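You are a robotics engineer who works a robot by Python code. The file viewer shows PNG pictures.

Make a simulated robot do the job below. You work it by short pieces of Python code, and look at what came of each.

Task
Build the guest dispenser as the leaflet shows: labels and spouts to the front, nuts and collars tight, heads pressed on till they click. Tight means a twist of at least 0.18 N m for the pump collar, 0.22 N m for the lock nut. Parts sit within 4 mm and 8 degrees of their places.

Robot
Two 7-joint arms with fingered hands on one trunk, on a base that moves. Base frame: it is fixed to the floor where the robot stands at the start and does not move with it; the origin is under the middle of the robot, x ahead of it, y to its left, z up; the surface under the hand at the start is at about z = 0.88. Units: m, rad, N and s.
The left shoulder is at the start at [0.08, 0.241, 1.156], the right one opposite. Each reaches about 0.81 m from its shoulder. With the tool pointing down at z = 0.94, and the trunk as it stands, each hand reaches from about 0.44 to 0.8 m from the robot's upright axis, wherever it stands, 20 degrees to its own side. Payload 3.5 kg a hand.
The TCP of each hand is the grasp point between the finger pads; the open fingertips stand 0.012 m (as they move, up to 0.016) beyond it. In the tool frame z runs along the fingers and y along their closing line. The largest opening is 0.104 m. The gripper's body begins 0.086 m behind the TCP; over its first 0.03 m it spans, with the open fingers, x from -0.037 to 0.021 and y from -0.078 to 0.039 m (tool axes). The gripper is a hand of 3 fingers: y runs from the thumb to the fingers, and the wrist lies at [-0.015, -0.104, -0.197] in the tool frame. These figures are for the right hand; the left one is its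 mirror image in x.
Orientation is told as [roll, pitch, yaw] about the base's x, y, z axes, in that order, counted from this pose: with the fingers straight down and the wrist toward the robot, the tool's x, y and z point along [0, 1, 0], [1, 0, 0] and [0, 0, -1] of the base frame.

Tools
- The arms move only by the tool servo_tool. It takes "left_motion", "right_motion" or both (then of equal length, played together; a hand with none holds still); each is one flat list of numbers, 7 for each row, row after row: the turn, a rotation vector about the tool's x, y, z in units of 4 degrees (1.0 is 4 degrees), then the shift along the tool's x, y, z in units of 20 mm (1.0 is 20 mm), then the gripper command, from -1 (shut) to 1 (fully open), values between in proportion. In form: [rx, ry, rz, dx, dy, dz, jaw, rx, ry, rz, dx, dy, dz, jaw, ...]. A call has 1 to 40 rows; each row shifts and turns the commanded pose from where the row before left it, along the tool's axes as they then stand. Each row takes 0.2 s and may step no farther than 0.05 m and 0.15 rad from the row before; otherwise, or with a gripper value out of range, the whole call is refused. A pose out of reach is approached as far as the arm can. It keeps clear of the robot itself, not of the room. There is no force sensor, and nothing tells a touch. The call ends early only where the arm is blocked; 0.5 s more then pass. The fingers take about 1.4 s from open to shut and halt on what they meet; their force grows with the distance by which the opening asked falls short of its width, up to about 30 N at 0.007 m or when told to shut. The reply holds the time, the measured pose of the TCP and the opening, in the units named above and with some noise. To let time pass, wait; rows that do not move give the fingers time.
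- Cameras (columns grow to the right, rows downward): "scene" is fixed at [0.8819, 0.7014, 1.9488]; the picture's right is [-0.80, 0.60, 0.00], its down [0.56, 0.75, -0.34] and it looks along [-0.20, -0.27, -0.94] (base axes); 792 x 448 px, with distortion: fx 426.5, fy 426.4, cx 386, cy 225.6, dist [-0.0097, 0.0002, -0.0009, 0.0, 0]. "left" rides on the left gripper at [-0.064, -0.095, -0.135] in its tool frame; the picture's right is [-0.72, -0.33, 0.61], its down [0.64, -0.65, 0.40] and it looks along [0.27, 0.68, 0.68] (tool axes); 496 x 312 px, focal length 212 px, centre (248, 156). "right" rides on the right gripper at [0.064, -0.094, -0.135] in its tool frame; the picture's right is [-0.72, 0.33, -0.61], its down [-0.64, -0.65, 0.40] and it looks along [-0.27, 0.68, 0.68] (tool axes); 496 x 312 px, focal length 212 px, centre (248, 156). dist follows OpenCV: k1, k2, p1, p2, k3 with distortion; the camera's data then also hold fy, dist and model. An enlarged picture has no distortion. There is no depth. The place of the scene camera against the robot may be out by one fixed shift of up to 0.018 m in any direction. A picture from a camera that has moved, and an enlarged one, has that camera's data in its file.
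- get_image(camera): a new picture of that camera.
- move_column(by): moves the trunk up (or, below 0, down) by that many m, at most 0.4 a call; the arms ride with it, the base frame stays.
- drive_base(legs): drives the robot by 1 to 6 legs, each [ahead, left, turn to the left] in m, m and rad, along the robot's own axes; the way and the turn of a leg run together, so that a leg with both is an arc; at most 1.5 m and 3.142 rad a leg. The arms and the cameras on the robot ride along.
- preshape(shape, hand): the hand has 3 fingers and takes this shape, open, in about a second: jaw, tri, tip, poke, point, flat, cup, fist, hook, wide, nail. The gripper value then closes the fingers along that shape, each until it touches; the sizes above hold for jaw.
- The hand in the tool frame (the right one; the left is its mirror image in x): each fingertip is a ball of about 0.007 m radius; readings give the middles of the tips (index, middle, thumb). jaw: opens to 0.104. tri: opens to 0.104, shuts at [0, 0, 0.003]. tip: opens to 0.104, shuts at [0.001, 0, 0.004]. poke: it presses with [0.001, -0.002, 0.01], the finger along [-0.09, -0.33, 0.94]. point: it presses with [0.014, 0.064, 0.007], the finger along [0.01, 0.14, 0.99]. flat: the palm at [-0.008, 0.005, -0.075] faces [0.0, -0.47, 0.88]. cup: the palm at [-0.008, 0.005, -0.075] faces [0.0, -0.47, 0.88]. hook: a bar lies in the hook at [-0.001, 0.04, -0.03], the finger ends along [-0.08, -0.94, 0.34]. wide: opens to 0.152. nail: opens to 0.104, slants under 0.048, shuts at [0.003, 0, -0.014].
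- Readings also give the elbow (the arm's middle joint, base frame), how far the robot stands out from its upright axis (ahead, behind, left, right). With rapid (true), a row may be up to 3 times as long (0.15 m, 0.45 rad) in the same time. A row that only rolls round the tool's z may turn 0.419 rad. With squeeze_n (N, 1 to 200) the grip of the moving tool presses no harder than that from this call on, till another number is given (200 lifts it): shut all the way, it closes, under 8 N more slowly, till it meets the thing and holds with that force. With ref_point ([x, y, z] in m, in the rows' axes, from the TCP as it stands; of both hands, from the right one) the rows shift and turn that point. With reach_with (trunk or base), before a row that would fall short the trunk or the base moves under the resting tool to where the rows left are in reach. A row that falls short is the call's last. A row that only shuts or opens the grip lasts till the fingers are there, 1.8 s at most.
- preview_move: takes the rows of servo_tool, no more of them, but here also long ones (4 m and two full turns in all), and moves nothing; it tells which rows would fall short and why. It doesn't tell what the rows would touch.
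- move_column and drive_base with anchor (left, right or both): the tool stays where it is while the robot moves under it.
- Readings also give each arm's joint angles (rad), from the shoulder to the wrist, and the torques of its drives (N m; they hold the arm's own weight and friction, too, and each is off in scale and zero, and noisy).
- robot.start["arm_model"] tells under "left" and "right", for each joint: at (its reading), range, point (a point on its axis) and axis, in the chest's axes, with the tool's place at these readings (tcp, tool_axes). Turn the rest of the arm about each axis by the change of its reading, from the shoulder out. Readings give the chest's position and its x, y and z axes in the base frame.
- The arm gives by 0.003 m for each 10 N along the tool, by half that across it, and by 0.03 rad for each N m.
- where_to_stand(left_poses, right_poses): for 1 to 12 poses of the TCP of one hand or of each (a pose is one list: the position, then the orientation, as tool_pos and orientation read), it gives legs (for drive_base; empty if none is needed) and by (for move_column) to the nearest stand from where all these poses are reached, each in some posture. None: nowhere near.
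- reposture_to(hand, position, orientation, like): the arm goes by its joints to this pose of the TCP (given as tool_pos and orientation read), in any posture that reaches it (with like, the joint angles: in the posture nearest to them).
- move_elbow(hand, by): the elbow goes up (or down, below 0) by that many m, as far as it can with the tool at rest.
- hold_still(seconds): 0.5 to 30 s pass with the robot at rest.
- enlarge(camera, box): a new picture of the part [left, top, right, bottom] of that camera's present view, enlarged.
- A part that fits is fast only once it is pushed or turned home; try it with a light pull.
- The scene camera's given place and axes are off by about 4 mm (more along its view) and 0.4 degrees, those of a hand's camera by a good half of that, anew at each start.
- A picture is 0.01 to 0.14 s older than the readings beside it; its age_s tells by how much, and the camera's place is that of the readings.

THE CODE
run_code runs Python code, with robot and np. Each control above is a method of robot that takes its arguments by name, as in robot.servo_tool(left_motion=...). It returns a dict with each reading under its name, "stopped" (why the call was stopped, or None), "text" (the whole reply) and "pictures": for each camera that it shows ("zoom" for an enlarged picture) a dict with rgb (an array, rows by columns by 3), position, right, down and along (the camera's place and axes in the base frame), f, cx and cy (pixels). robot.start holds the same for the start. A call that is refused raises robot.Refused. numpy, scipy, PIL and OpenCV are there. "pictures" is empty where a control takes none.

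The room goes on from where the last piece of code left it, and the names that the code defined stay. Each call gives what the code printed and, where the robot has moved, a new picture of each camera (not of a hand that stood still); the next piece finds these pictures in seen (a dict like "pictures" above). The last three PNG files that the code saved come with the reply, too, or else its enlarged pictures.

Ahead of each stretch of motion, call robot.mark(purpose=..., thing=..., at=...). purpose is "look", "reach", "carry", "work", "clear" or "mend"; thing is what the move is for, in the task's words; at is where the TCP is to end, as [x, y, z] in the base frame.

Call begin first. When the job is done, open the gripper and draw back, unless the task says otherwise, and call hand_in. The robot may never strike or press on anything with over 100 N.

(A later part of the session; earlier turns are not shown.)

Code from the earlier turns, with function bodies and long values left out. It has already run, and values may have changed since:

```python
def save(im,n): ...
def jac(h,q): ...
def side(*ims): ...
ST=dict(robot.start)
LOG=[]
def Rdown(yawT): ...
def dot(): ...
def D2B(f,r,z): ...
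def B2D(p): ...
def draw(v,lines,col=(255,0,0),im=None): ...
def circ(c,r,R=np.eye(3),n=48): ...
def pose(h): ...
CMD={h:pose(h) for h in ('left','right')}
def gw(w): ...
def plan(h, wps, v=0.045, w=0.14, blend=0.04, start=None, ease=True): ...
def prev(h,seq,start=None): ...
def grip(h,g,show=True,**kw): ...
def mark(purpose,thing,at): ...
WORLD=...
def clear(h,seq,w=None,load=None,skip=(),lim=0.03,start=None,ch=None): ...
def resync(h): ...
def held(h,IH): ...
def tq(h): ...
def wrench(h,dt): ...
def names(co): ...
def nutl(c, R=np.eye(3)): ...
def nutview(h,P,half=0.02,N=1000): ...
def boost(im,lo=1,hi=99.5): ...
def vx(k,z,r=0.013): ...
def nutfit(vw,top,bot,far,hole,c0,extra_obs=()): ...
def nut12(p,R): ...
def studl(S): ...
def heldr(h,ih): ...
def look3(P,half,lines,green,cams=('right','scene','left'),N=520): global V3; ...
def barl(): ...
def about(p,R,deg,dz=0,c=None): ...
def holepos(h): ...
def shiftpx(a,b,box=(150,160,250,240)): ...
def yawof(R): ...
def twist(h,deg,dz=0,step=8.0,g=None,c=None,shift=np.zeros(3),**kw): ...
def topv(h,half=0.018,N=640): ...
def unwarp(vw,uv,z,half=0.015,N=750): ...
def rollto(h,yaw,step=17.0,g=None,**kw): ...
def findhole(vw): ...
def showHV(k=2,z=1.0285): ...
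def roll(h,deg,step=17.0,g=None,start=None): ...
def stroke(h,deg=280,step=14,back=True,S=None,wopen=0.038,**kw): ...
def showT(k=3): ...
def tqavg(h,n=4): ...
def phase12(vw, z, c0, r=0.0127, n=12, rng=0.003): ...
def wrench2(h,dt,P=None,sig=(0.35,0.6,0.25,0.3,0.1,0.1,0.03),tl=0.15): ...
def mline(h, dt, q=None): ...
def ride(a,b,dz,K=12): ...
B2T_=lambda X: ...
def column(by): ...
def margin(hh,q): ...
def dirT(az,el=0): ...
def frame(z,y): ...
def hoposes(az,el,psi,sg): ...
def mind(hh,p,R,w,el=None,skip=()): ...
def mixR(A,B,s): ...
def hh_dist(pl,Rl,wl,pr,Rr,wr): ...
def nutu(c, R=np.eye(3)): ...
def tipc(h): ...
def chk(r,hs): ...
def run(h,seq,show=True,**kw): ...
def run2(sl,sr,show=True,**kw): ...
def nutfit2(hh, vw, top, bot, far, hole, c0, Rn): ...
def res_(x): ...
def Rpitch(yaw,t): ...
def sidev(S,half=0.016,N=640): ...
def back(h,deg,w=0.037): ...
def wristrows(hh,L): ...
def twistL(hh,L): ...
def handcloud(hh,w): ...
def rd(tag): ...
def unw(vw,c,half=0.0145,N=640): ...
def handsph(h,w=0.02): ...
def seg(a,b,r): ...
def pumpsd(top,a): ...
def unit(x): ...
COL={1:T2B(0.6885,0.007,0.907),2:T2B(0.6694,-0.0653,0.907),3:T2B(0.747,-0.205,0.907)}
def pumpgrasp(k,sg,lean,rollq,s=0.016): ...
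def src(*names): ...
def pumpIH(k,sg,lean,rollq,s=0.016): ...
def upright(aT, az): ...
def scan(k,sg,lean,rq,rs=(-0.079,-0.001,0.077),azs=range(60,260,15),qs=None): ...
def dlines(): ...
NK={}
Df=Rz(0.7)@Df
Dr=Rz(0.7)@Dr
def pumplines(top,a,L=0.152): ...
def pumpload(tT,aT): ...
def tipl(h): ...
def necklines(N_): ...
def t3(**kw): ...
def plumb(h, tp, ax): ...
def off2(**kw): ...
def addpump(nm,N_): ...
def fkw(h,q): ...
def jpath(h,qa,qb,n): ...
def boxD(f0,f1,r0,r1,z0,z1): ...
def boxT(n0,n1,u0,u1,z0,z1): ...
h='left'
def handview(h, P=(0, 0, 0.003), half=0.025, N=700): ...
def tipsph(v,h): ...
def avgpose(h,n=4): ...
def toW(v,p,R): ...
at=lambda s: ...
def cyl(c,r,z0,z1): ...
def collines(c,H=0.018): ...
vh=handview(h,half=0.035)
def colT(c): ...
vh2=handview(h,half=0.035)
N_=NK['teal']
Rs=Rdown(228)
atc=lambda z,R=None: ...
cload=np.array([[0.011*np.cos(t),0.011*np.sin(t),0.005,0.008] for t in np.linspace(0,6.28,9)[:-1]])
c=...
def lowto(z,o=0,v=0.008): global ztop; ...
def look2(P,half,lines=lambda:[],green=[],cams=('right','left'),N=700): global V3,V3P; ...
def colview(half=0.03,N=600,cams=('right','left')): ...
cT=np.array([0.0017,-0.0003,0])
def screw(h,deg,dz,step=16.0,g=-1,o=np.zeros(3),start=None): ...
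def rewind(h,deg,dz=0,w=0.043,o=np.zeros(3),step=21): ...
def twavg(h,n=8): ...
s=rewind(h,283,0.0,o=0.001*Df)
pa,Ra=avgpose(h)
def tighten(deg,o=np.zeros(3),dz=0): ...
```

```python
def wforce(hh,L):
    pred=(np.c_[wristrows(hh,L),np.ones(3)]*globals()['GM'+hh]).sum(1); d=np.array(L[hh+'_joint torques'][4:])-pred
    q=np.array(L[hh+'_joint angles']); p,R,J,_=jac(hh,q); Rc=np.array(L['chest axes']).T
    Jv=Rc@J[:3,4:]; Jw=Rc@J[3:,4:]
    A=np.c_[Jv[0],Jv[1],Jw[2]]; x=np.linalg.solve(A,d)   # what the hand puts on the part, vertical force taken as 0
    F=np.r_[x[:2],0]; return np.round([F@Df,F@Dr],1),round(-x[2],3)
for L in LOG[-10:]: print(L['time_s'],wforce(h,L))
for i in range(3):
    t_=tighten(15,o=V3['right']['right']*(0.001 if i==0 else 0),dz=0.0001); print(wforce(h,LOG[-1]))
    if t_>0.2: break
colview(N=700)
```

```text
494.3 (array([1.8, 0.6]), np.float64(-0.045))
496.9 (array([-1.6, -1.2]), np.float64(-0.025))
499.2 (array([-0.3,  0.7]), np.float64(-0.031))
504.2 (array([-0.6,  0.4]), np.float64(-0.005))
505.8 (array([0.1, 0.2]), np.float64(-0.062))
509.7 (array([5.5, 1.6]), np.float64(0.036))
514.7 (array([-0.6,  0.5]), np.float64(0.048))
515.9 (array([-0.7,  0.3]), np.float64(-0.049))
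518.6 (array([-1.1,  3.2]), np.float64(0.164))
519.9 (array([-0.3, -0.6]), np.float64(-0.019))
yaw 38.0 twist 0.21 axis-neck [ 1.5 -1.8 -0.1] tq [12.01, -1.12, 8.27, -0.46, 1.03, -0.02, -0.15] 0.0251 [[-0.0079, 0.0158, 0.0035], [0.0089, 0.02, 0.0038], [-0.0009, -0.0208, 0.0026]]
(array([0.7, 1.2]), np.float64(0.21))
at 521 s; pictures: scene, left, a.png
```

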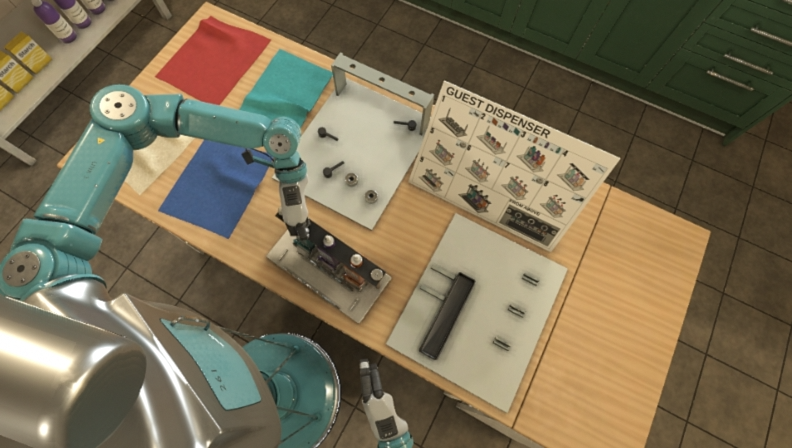

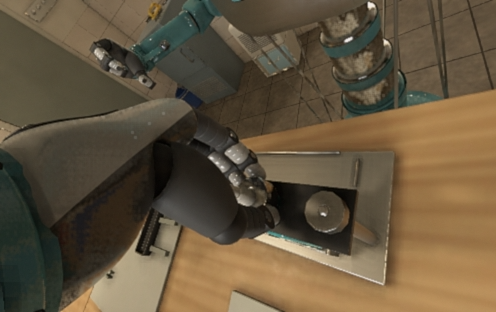

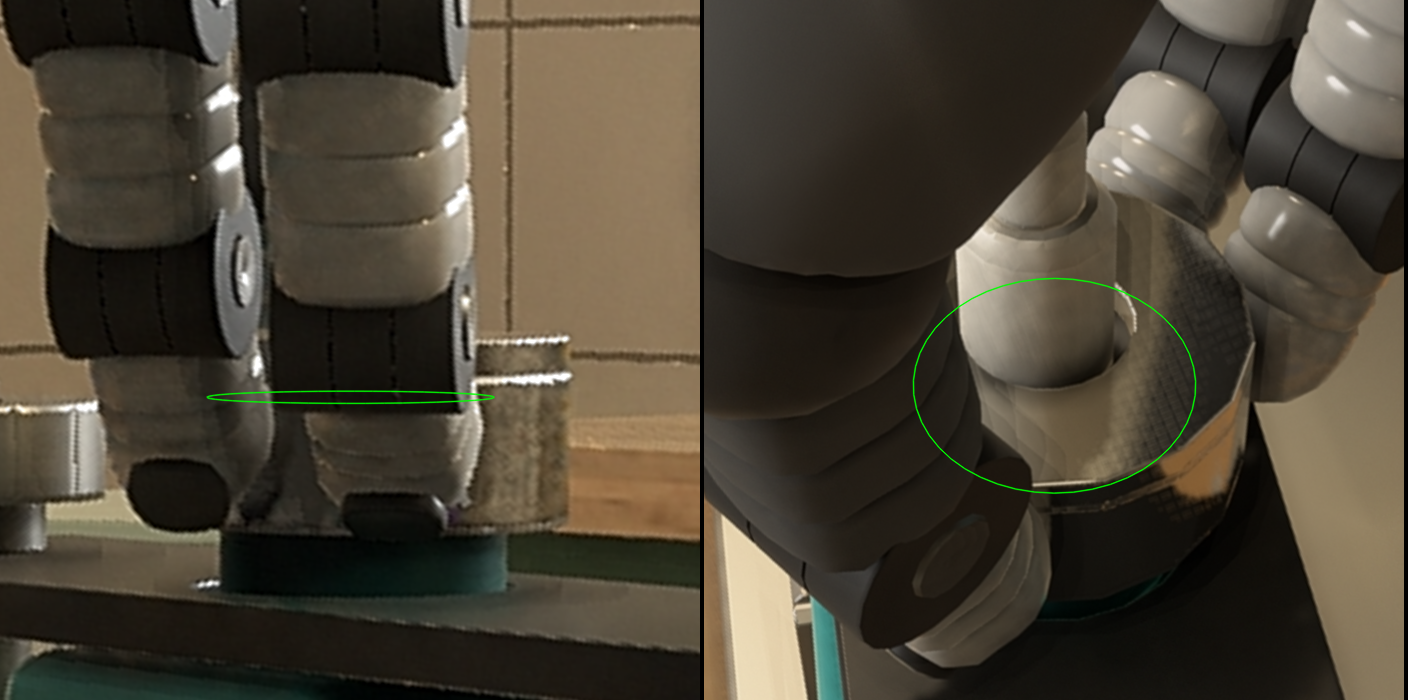

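```python
vh0=handview(h,half=0.03)
for i in range(3):
    t_=tighten(8); print(wforce(h,LOG[-1]))
    if t_>0.3 or np.linalg.norm(wforce(h,LOG[-1])[0])>8: break
vh1=handview(h,half=0.03); save(side(vh0['rgb'],vh1['rgb']),'b.png')
colview(N=700)
```

```text
yaw 29.9 twist 0.27 axis-neck [ 2.  -1.5  0.7] tq [12.59, -0.63, 7.87, -0.7, 0.84, -0.15, -0.21] 0.0248 [[-0.0079, 0.0158, 0.0035], [0.0089, 0.02, 0.0038], [-0.0012, -0.0191, 0.0026]]
(array([0. , 0.4]), np.float64(0.27))
yaw 22.0 twist 0.25 axis-neck [ 2.7 -2.2  0.8] tq [12.79, -1.01, 7.9, -0.33, 0.92, -0.14, -0.2] 0.0254 [[-0.0087, 0.0156, 0.0032], [0.0097, 0.0188, 0.0038], [-0.0022, -0.0202, 0.0013]]
(array([0.2, 0.7]), np.float64(0.251))
yaw 14.4 twist 0.44 axis-neck [ 2.3 -2.3  1.3] tq [13.74, -0.88, 8.76, -0.51, 0.91, -0.2, -0.37] 0.0247 [[-0.0087, 0.0156, 0.0032], [0.0091, 0.0184, 0.0039], [-0.0016, -0.0192, 0.0025]]
(array([0.2, 1.2]), np.float64(0.444))
at 524 s; pictures: scene, left, b.png, a.png
```

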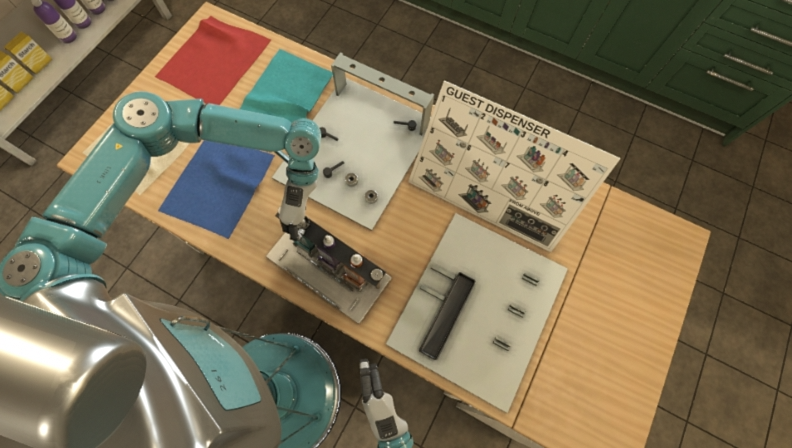

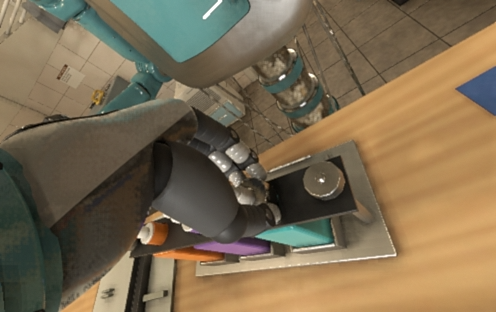

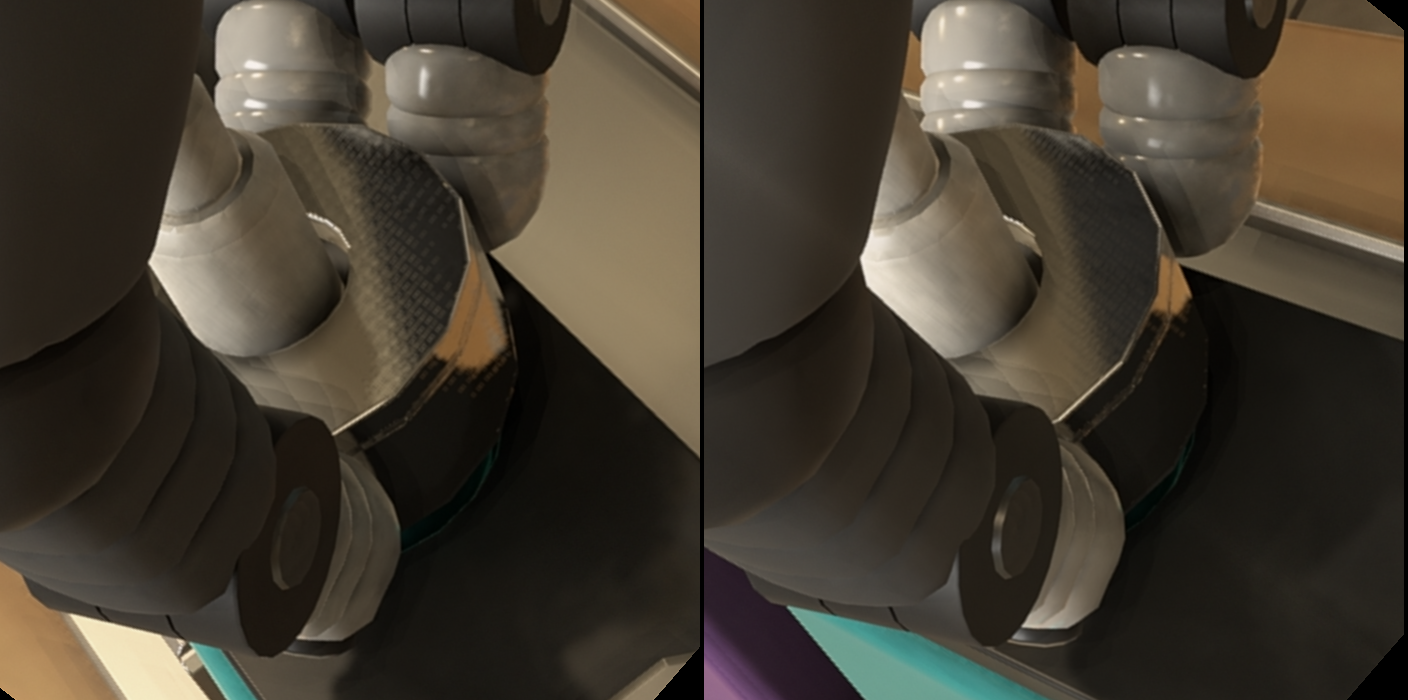

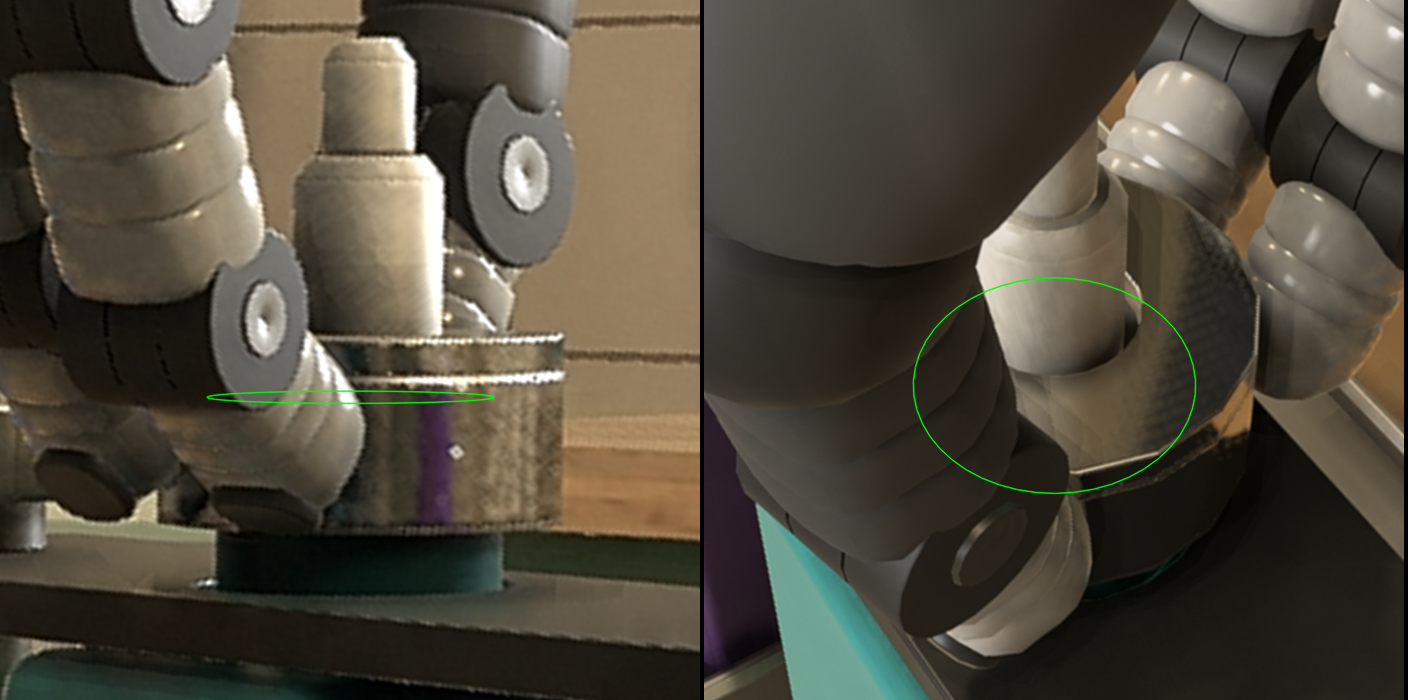

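```python
mark('clear','collar',N_+[0,0,0.06])
grip(h,gw(0.044),show=False); print('zero',wforce(h,LOG[-1]))
WORLD.pop('teal_collar'); WORLD['col_teal']=cyl(N_,0.0173,1.014,1.0305)
resync(h); p,R=CMD[h]
Rc=Rdown(150); cg=np.array([0.0015,0,0]); pc=COL[2]+[0,0,-0.0052]-Rc@cg
seqA=plan(h,[(p+[0,0,0.058],R,gw(0.046)),(pc*0.75+p*0.25+[0,0,0.10],mixR(R,Rc,0.8),gw(0.05)),(pc+[0,0,0.03],Rc,gw(0.048),0.03)],blend=0.04,w=0.148)
clear(h,seqA); r=prev(h,seqA+[(pc,Rc,0)])
if 'every row is in reach' in r['text']:
    mark('reach','collar',pc); run(h,seqA,squeeze_n=16); resync(h)
    look3(COL[2]-[0,0,0.005],0.03,lambda:collines(COL[2],0.0165),[],cams=('left','scene'),N=700)
```

```text
zero (array([ 0.2, -0.1]), np.float64(-0.024))
tcp vs cam [ 1.2  0.5 -0.9] [0.1  0.02 0.01]
clear: {'bar': (8, 1, 'z0.00'), 'nutL': (29, 1, 'z-0.00'), 'C2': (18, 20, 'z0.00'), 'teal': (8, 1, 'z0.00'), 'pump_teal': (9, 5, 'z0.00'), 'col_teal': (3, 1, 'z0.00')} wrist dist 0.45..0.50 rows 20
21 rows: every row is in reach
left fingertips at the last pose, as now bent (base frame): [[0.606, 0.233, 0.9], [0.604, 0.215, 0.899], [0.664, 0.219, 0.9]]
t 529.8 left T [ 0.6675 -0.0625  0.931 ] D [-0.2025 -0.0945  0.931 ] oriT [  0.2  -0.3 149.6] w 0.0479 | err mm [-2.7  1.5 -0.8] deg [-0.14  0.3  -0.43] 
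   q [1.616, 0.522, -2.138, 1.248, 1.133, -0.51, 0.953] tq [13.96, 0.91, 6.64, -1.15, -0.3, 0.25, 0.09] el [ 0.9  -0.32  1.27] chest z 1.294 stopped: None
tcp vs cam [-0.8 -0.2  0.1] [ 0.11 -0.09 -0.11]
at 530 s; pictures: scene, left, a.png
```

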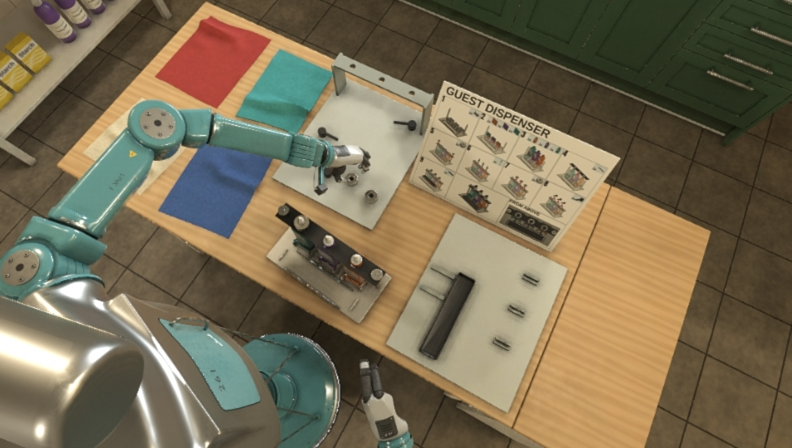

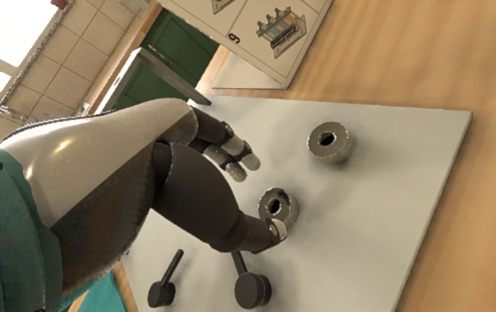

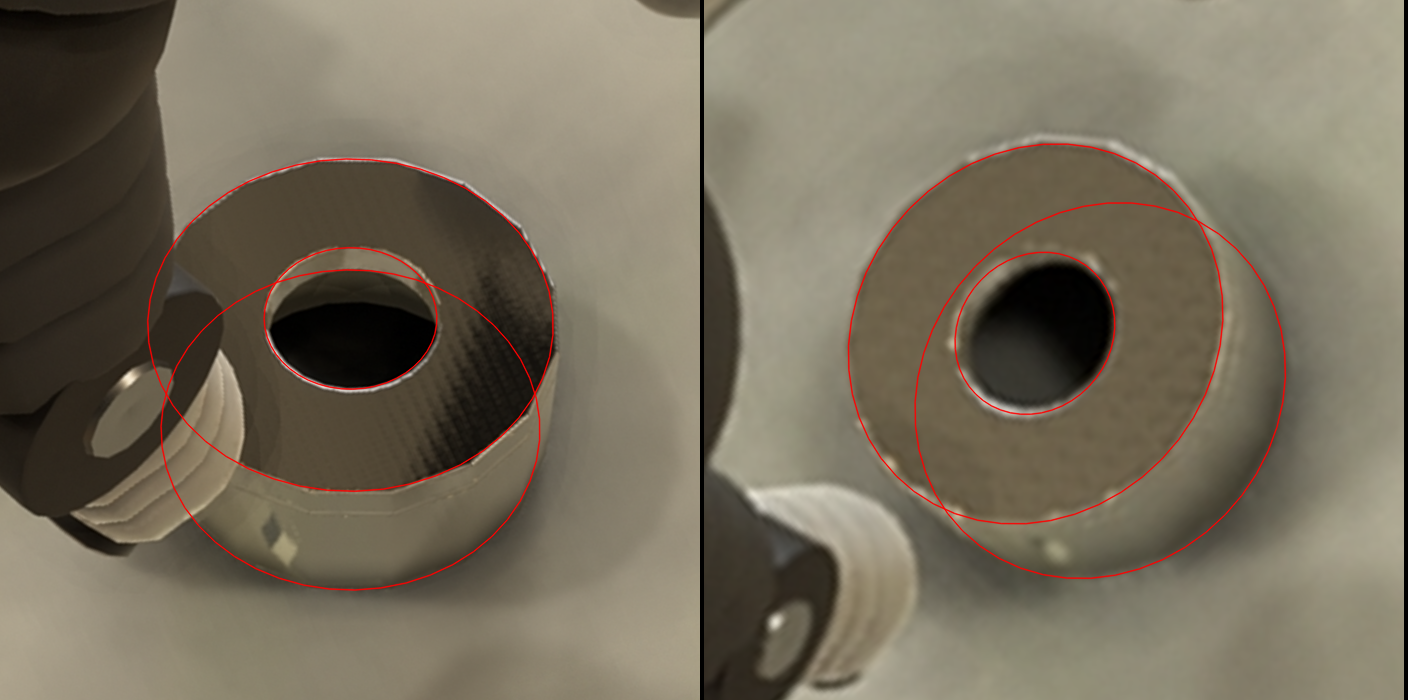

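```python
def takecollar(k):
    global vh,vh2
    run(h,plan(h,[(pc+[0,0,0.012],Rc,gw(0.046),0.012),(pc,Rc,gw(0.045),0.006)],blend=0.005),show=False)
    grip(h,gw(0.026),squeeze_n=16); print(ST['left_fingertips']); vh=handview(h,half=0.035)
    mark('carry','collar',N_+[0,0,0.002])
    p,R=CMD[h]; run(h,plan(h,[(p+[0,0,0.03],R,None,0.015)])); print(ST['left_fingertips'])
    vh2=handview(h,half=0.035); c_=np.array([0.0015,-0.0005,-0.004]); save(side(draw(vh,colT(c_)),draw(vh2,colT(c_))),'a.png'); WORLD.pop('C%d'%k,None)
N_=NK['purple']; takecollar(2)
```

```text
t 532.5 left T [ 0.6717 -0.062   0.9044] D [-0.1984 -0.0935  0.9044] oriT [ -0.2   0.  150.1] w 0.0273 | err mm [1.5 2.  2.6] deg [ 0.23 -0.02  0.14] 
   q [1.548, 0.499, -2.128, 1.197, 1.082, -0.482, 0.99] tq [14.23, 0.26, 6.49, -1.22, -0.16, 0.21, 0.04] el [ 0.91 -0.31  1.25] chest z 1.294 stopped: None
[[-0.0079, 0.0176, 0.004], [0.0085, 0.0209, 0.0031], [0.0005, -0.0202, 0.0023]]
t 533.6 left T [ 0.6716 -0.0615  0.933 ] D [-0.1986 -0.093   0.933 ] oriT [ -0.2   0.  150.1] w 0.026 | err mm [1.4 2.5 1.2] deg [ 0.23 -0.02  0.14] 
   q [1.634, 0.529, -2.15, 1.278, 1.122, -0.518, 0.988] tq [14.57, 0.94, 6.76, -1.18, -0.3, 0.16, 0.09] el [ 0.9  -0.32  1.27] chest z 1.2917 stopped: None
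[[-0.0092, 0.017, 0.0045], [0.008, 0.0208, 0.0035], [-0.0004, -0.022, 0.0031]]
at 534 s; pictures: scene, left, a.png
```

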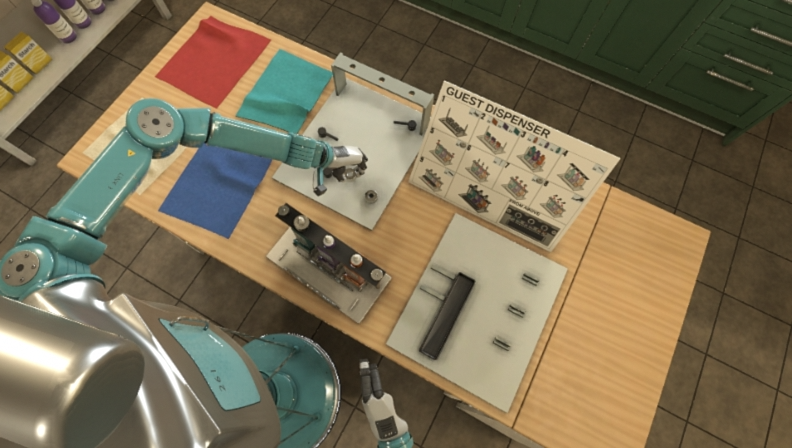

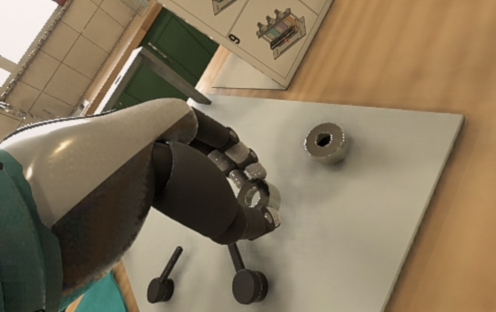

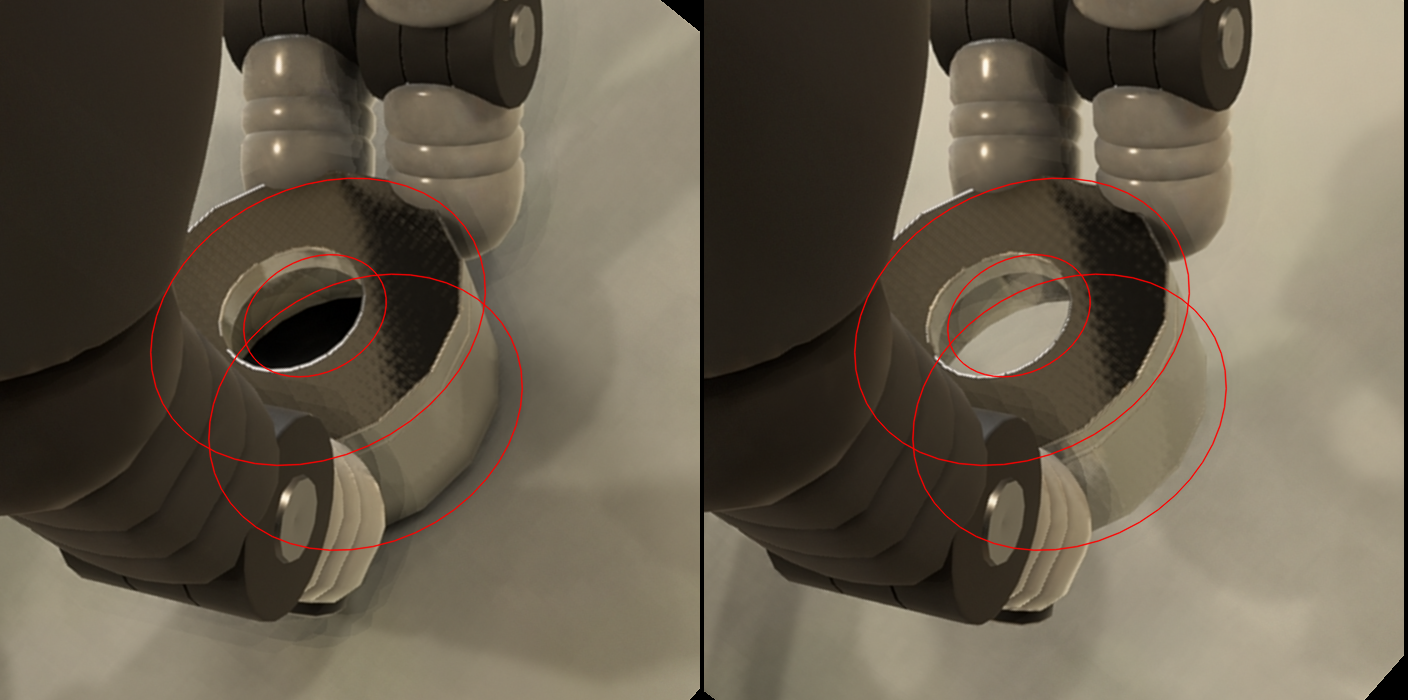

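```python
def carrycollar(yaw=228,zend=1.062):
    global Rs,c
    resync(h); Rs=Rdown(yaw); atc=lambda z:np.r_[N_[:2],z]-Rs@cT3
    p,R=CMD[h]; ph=atc(1.082)
    seqC=plan(h,[(np.r_[p[:2]+0.25*(ph-p)[:2],1.06],mixR(R,Rs,0.3),None),(ph+[0,0,0.015]-0.15*(ph-p)*[1,1,0],mixR(R,Rs,0.97),None),(ph,Rs,None,0.02),(atc(zend),Rs,None,0.008)],blend=0.04)
    clear(h,seqC[:-3],load=cload); r=prev(h,seqC+[(atc(1.03),Rs,0)]+[(atc(1.03),Rdown(y),0) for y in range(200,-76,-25)])
    return seqC,r
cT3=np.array([0.0037,-0.0005,-0.003])
seqC,r=carrycollar(); dot()
```

```text
tcp vs cam [-1.9  0.6  1.2] [ 0.05  0.   -0.03]
clear: {'pump_purple': (12, 13, 'load')} wrist dist 0.42..0.49 rows 13
29 rows: every row is in reach
left fingertips at the last pose, as now bent (base frame): [[0.797, 0.351, 1.024], [0.812, 0.359, 1.024], [0.779, 0.387, 1.025]]
at 534 s; pictures: scene, dot.png
```

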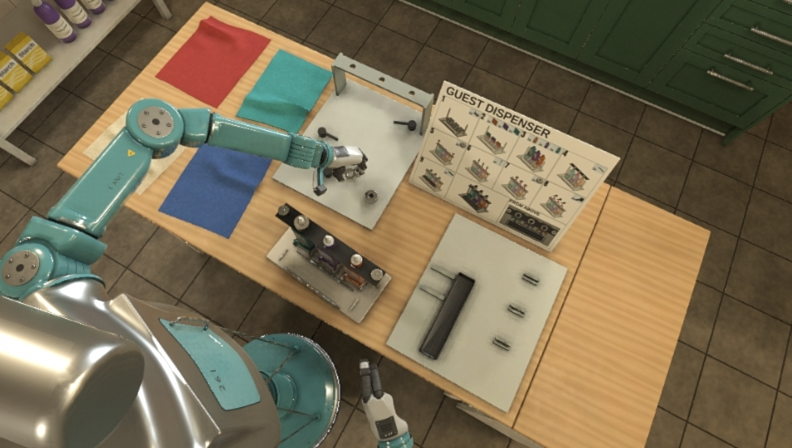

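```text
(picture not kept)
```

```python
run(h,seqC); resync(h); c,_=held(h,(cT3,np.eye(3))); print(ST['left_fingertips'])
look2(N_+[0,0,0.018],0.03,lambda:collines(c,0.0165),necklines(N_)[::2])
```

```text
t 537.4 left T [0.8773 0.0081 1.0602] D [-2.6000e-03  7.0000e-04  1.0602e+00] oriT [   0.    -0.2 -132. ] w 0.0259 | err mm [ 1.7 -0.2  1.2] deg [-0.22  0.07  0.01] 
   q [1.85, 0.091, -1.918, 1.642, 1.473, -1.815, 2.669] tq [12.76, 1.94, 6.75, -0.99, -0.39, -0.35, 0.02] el [ 0.92 -0.19  1.34] chest z 1.2913 stopped: None
tcp vs cam [ 1.4 -1.5  0.1] [ 0.16  0.1  -0.09]
[[-0.008, 0.0173, 0.0041], [0.0086, 0.0204, 0.0038], [-0.0004, -0.022, 0.0031]]
at 537 s; pictures: scene, left, a.png
```

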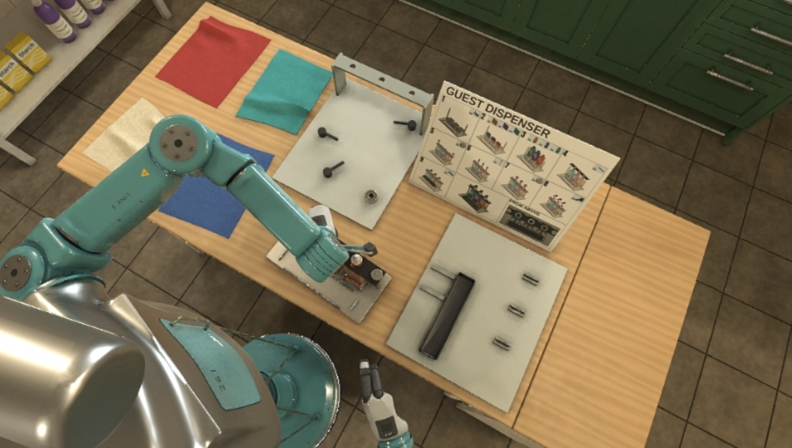

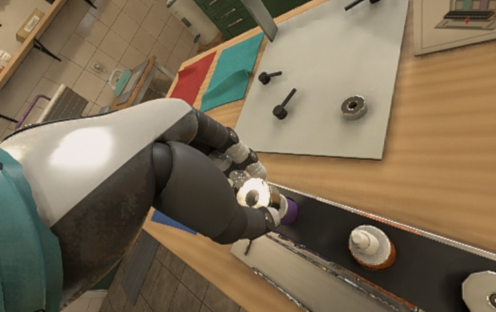

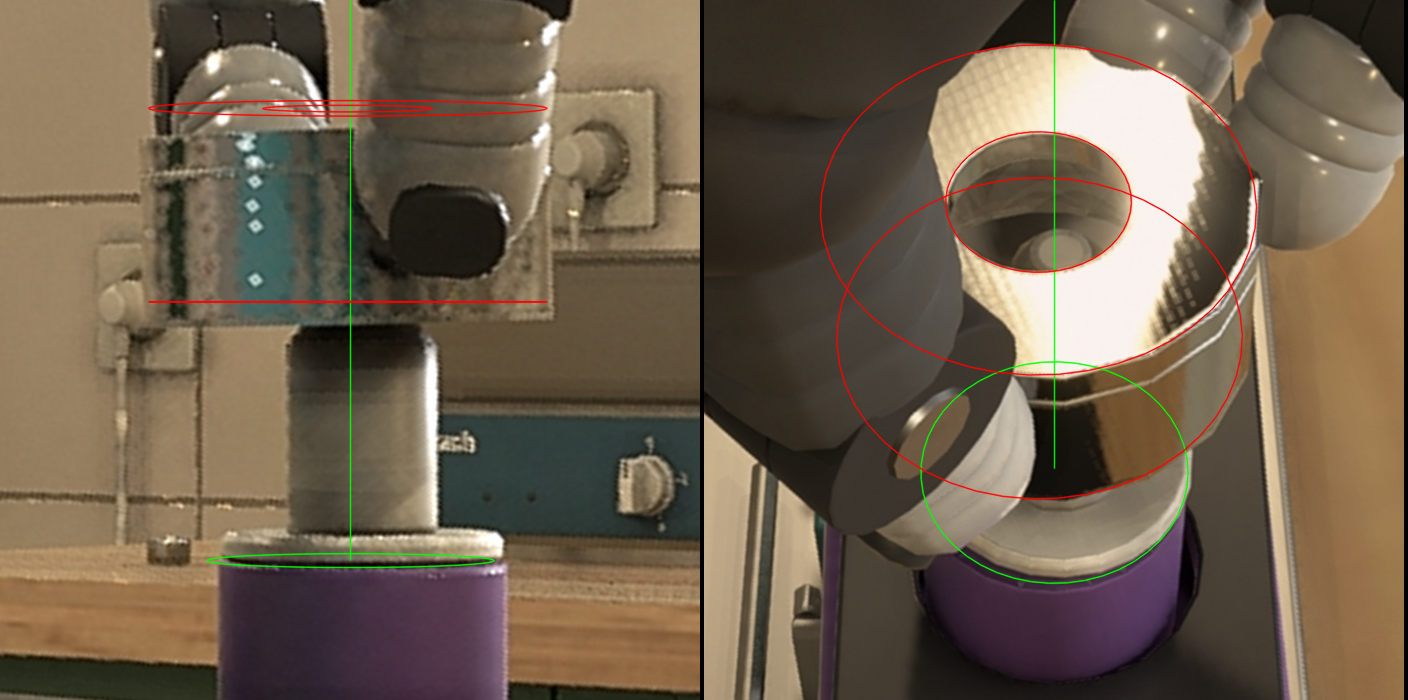

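```python
o=off2(right=-15,left=-15); ztop=1.0614; lowto(1.0452,o); t_a=np.array(ST['left_joint torques'])
look2(N_+[0,0,0.008],0.03,green=[circ(N_,0.0123)])
```

```text
offset D mm [ 1.3 -0.5]
t 538.4 left T [0.8728 0.0078 1.0418] D [-7.0000e-03 -2.0000e-04  1.0418e+00] oriT [ 1.00e-01 -2.00e-01 -1.32e+02] w 0.0259 | err mm [-2.9 -2.  -2.2] deg [-0.1  -0.03 -0.05] 
   q [1.813, 0.086, -1.941, 1.623, 1.44, -1.792, 2.67] tq [12.58, 1.71, 6.46, -1.03, -0.51, -0.33, 0.06] el [ 0.92 -0.19  1.33] chest z 1.2913 stopped: None
at 538 s; pictures: scene, left, a.png
```

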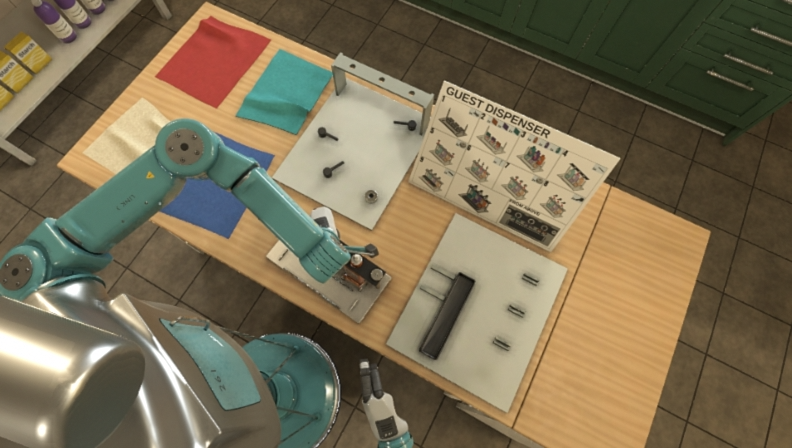

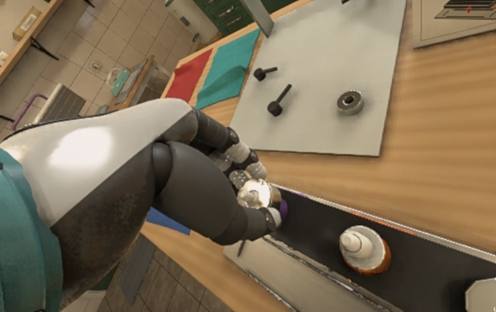

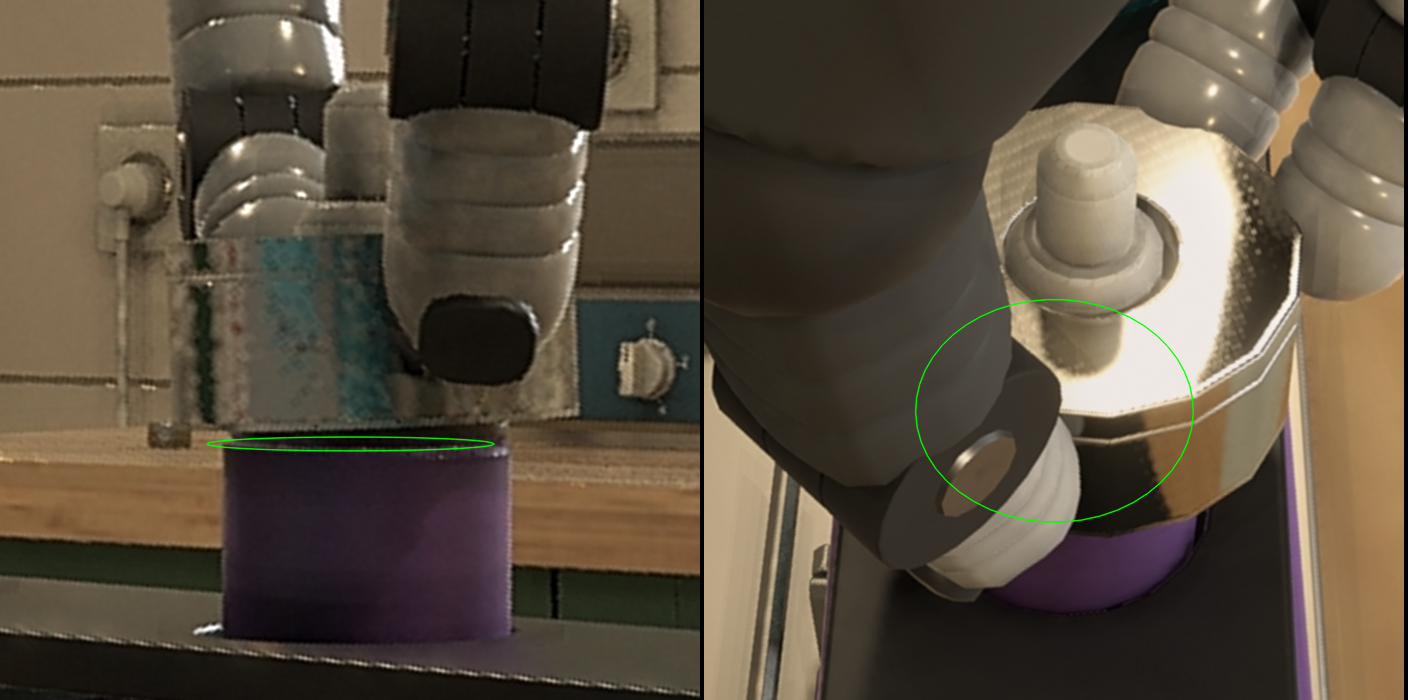

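```python
o=off2(right=7,left=12); ztop=1.0427; lowto(1.0352,o,v=0.003); print(wforce(h,LOG[-1]),wrench(h,tq(h)-t_a))
colview(N=700)
```

```text
offset D mm [-1.  -0.2]
t 539.4 left T [0.8725 0.0079 1.0358] D [-7.3000e-03 -2.0000e-04  1.0358e+00] oriT [   0.    -0.2 -132. ] w 0.0262 | err mm [-4.2 -2.  -0.7] deg [-0.06  0.07 -0.05] 
   q [1.801, 0.08, -1.946, 1.621, 1.431, -1.785, 2.677] tq [12.49, 0.71, 6.58, -1.06, -0.4, -0.37, 0.04] el [ 0.92 -0.18  1.33] chest z 1.2913 stopped: None
(array([-0.3,  0.2]), np.float64(-0.018)) (array([-0.6, -0.9, -0.3]), array([ 0.15,  0.  , -0.04]))
at 539 s; pictures: scene, left, a.png
```

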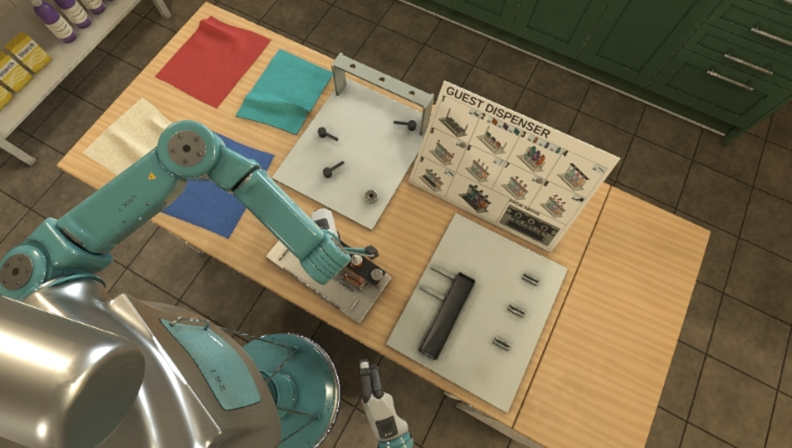

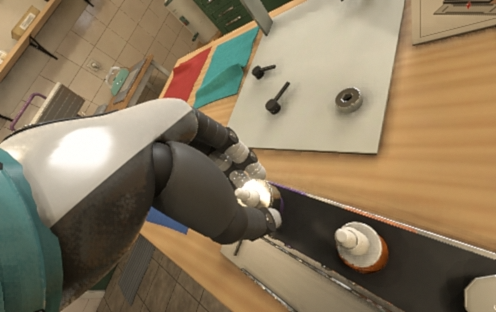

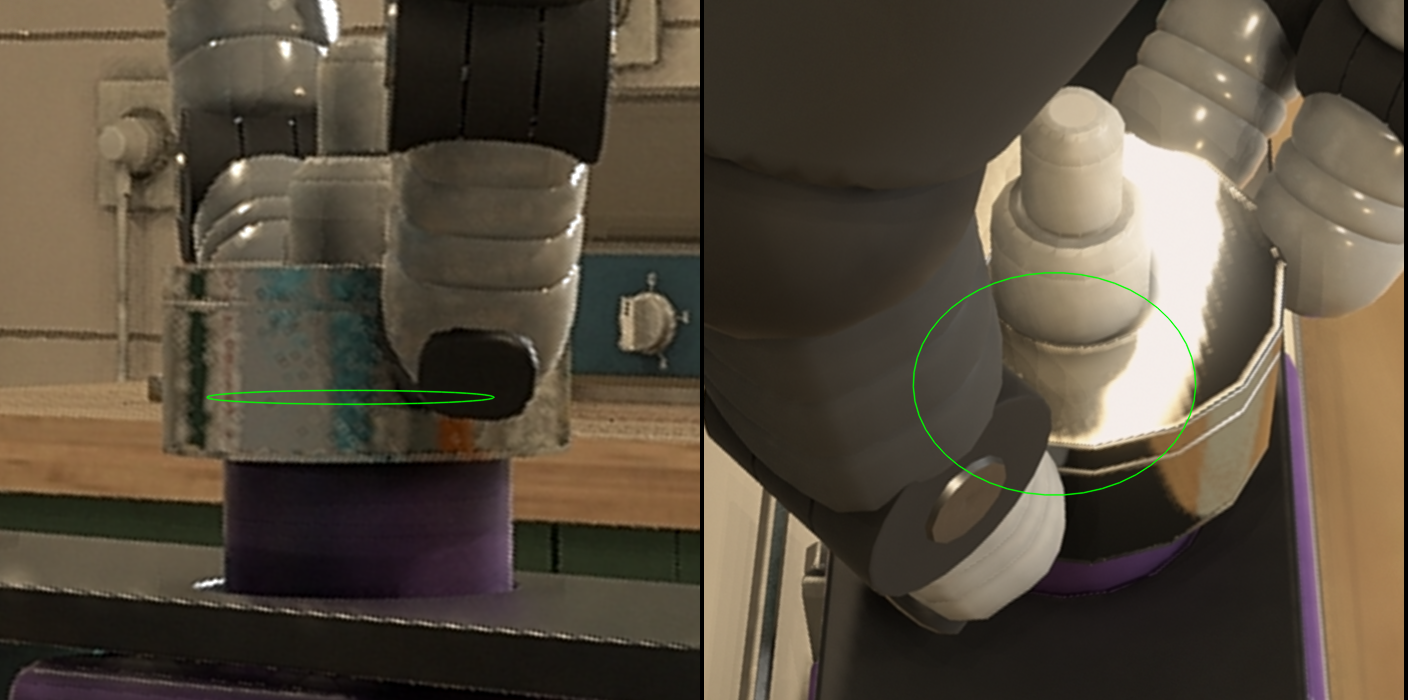

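```python
def recentre(zt,w=0.042,show=True):
    # shift that puts the grip's axis on the neck and the TCP at height zt
    pa,Ra=avgpose(h); d=N_-(pa+Ra@cT); d[2]=zt-pa[2]
    if show: print('shift D mm',(np.array([d@Df,d@Dr,d[2]])*1000).round(1))
    return d
cT=np.array([0.0015,-0.0003,0]); d=recentre(1.0315); p,R=CMD[h]
mark('work','collar',N_+[0,0,0.002])
run(h,[(p,R,gw(0.04)),(p+d*0.5,R,gw(0.04)),(p+d,R,gw(0.04))],show=False)
grip(h,-1,squeeze_n=17,show=False); print(ST['left_fingertips'],wforce(h,LOG[-1]))
run(h,screw(h,285,0.0023,step=18)); print(wforce(h,LOG[-1]),ST['left_fingertips']); recentre(1.03); colview(N=700)
```

```text
shift D mm [ 4.5 -1.8 -4.7]
[[-0.009, 0.021, 0.0035], [0.0083, 0.0197, 0.0045], [-0.0002, -0.0221, 0.0028]] (array([-0.2,  0.1]), np.float64(-0.036))
t 547.0 left T [0.8804 0.0054 1.0304] D [ 8.0000e-04 -1.7000e-03  1.0304e+00] oriT [  0.1  -0.2 -57.4] w 0.0237 | err mm [-0.8 -0.3  0.9] deg [-0.01 -0.02 -0.5 ] 
   q [1.655, -0.016, -1.869, 1.002, 1.958, -1.944, -2.803] tq [13.8, 1.66, 4.81, -1.13, -0.03, -0.75, 0.14] el [ 0.93 -0.16  1.29] chest z 1.293 stopped: None
(array([-0.7, -2.1]), np.float64(-0.061)) [[-0.0086, 0.0189, 0.0041], [0.0084, 0.0179, 0.0035], [-0.0002, -0.0221, 0.0028]]
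shift D mm [-1.9 -0.6  0.9]
at 547 s; pictures: scene, left, a.png
```

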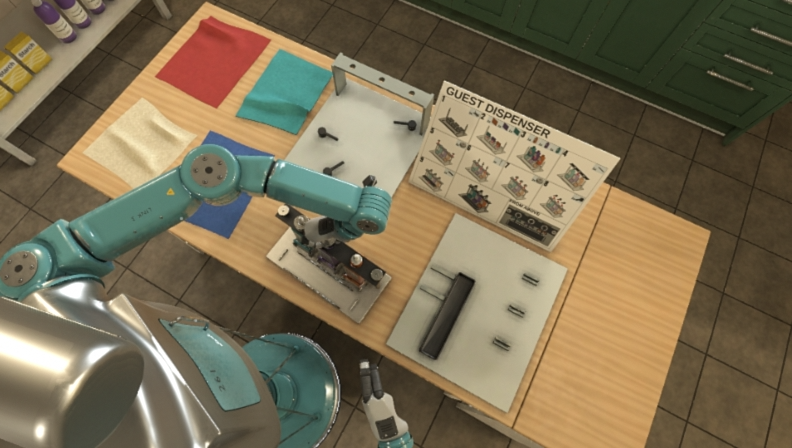

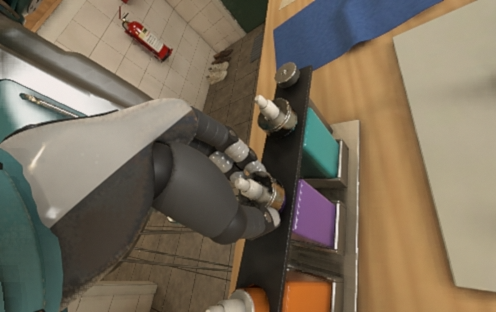

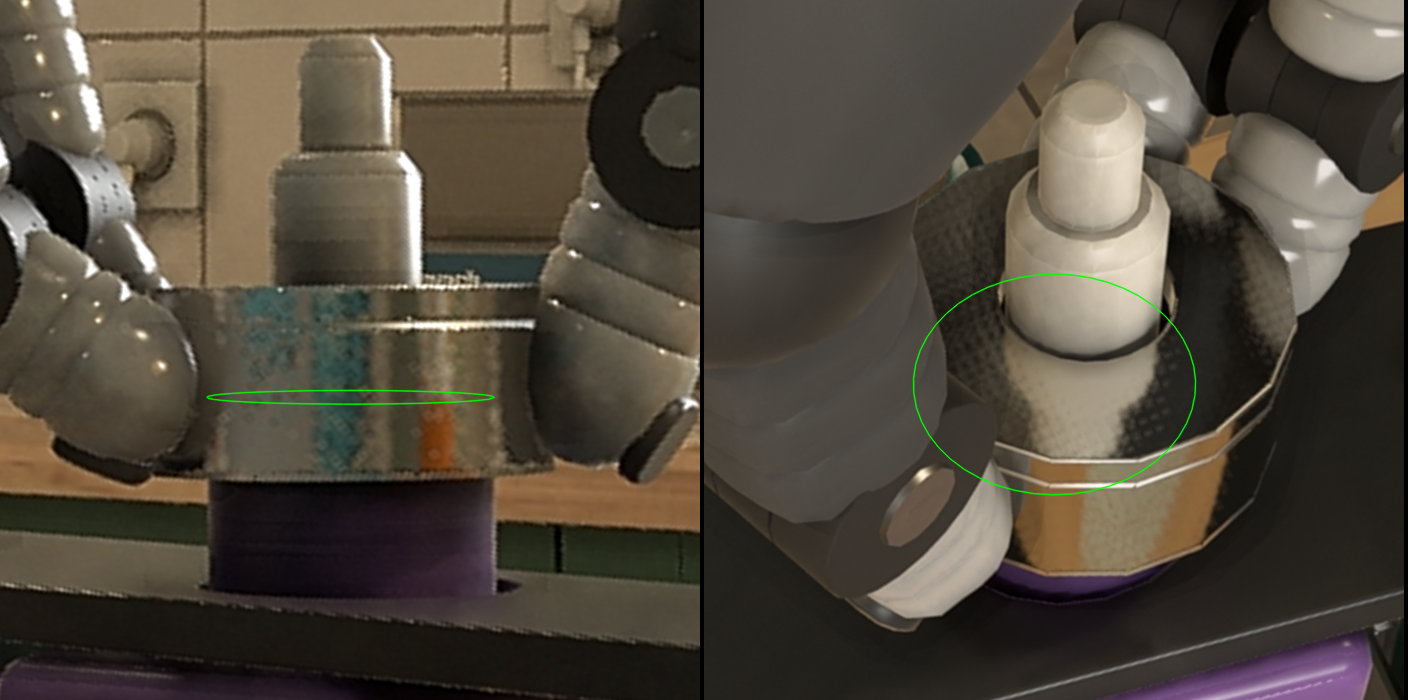

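```python
def stroke(back_,deg,zt,dz,w=0.043):
    d=recentre(zt); s=rewind(h,back_,-d[2],w=w,o=-d*[1,1,0]); run(h,s,show=False); recentre(zt)
    grip(h,-1,show=False); run(h,screw(h,deg,dz,step=18),show=False); F,t_=wforce(h,LOG[-1])
    print('t',ST['time_s'],'yaw',round(yawof(CMD[h][1])),F,t_,ST[h+'_grip_width'],ST[h+'_fingertips']); return F,t_
F,t_=stroke(285,285,1.0292,0.0023)
if t_<0.15 and np.linalg.norm(F)<8: F,t_=stroke(270,165,1.027,0.0013)
recentre(1.026); colview(N=700)
```

```text
shift D mm [-1.9 -0.6  0.1]
shift D mm [-0.8  0.2 -0.4]
t 557.6 yaw 303 [-0.7 -0.3] 0.02 0.0235 [[-0.0089, 0.0187, 0.0042], [0.0094, 0.0187, 0.0041], [0.0008, -0.0214, 0.0031]]
shift D mm [ 0.2  0.5 -0.7]
shift D mm [-0.4  1.1  1.4]
t 566.6 yaw 48 [ 1.9 -0.2] -0.046 0.027 [[-0.0082, 0.0204, 0.0041], [0.0088, 0.0203, 0.004], [0.0003, -0.0201, 0.0032]]
shift D mm [1.1 1.9 1.6]
at 567 s; pictures: scene, left, a.png
```

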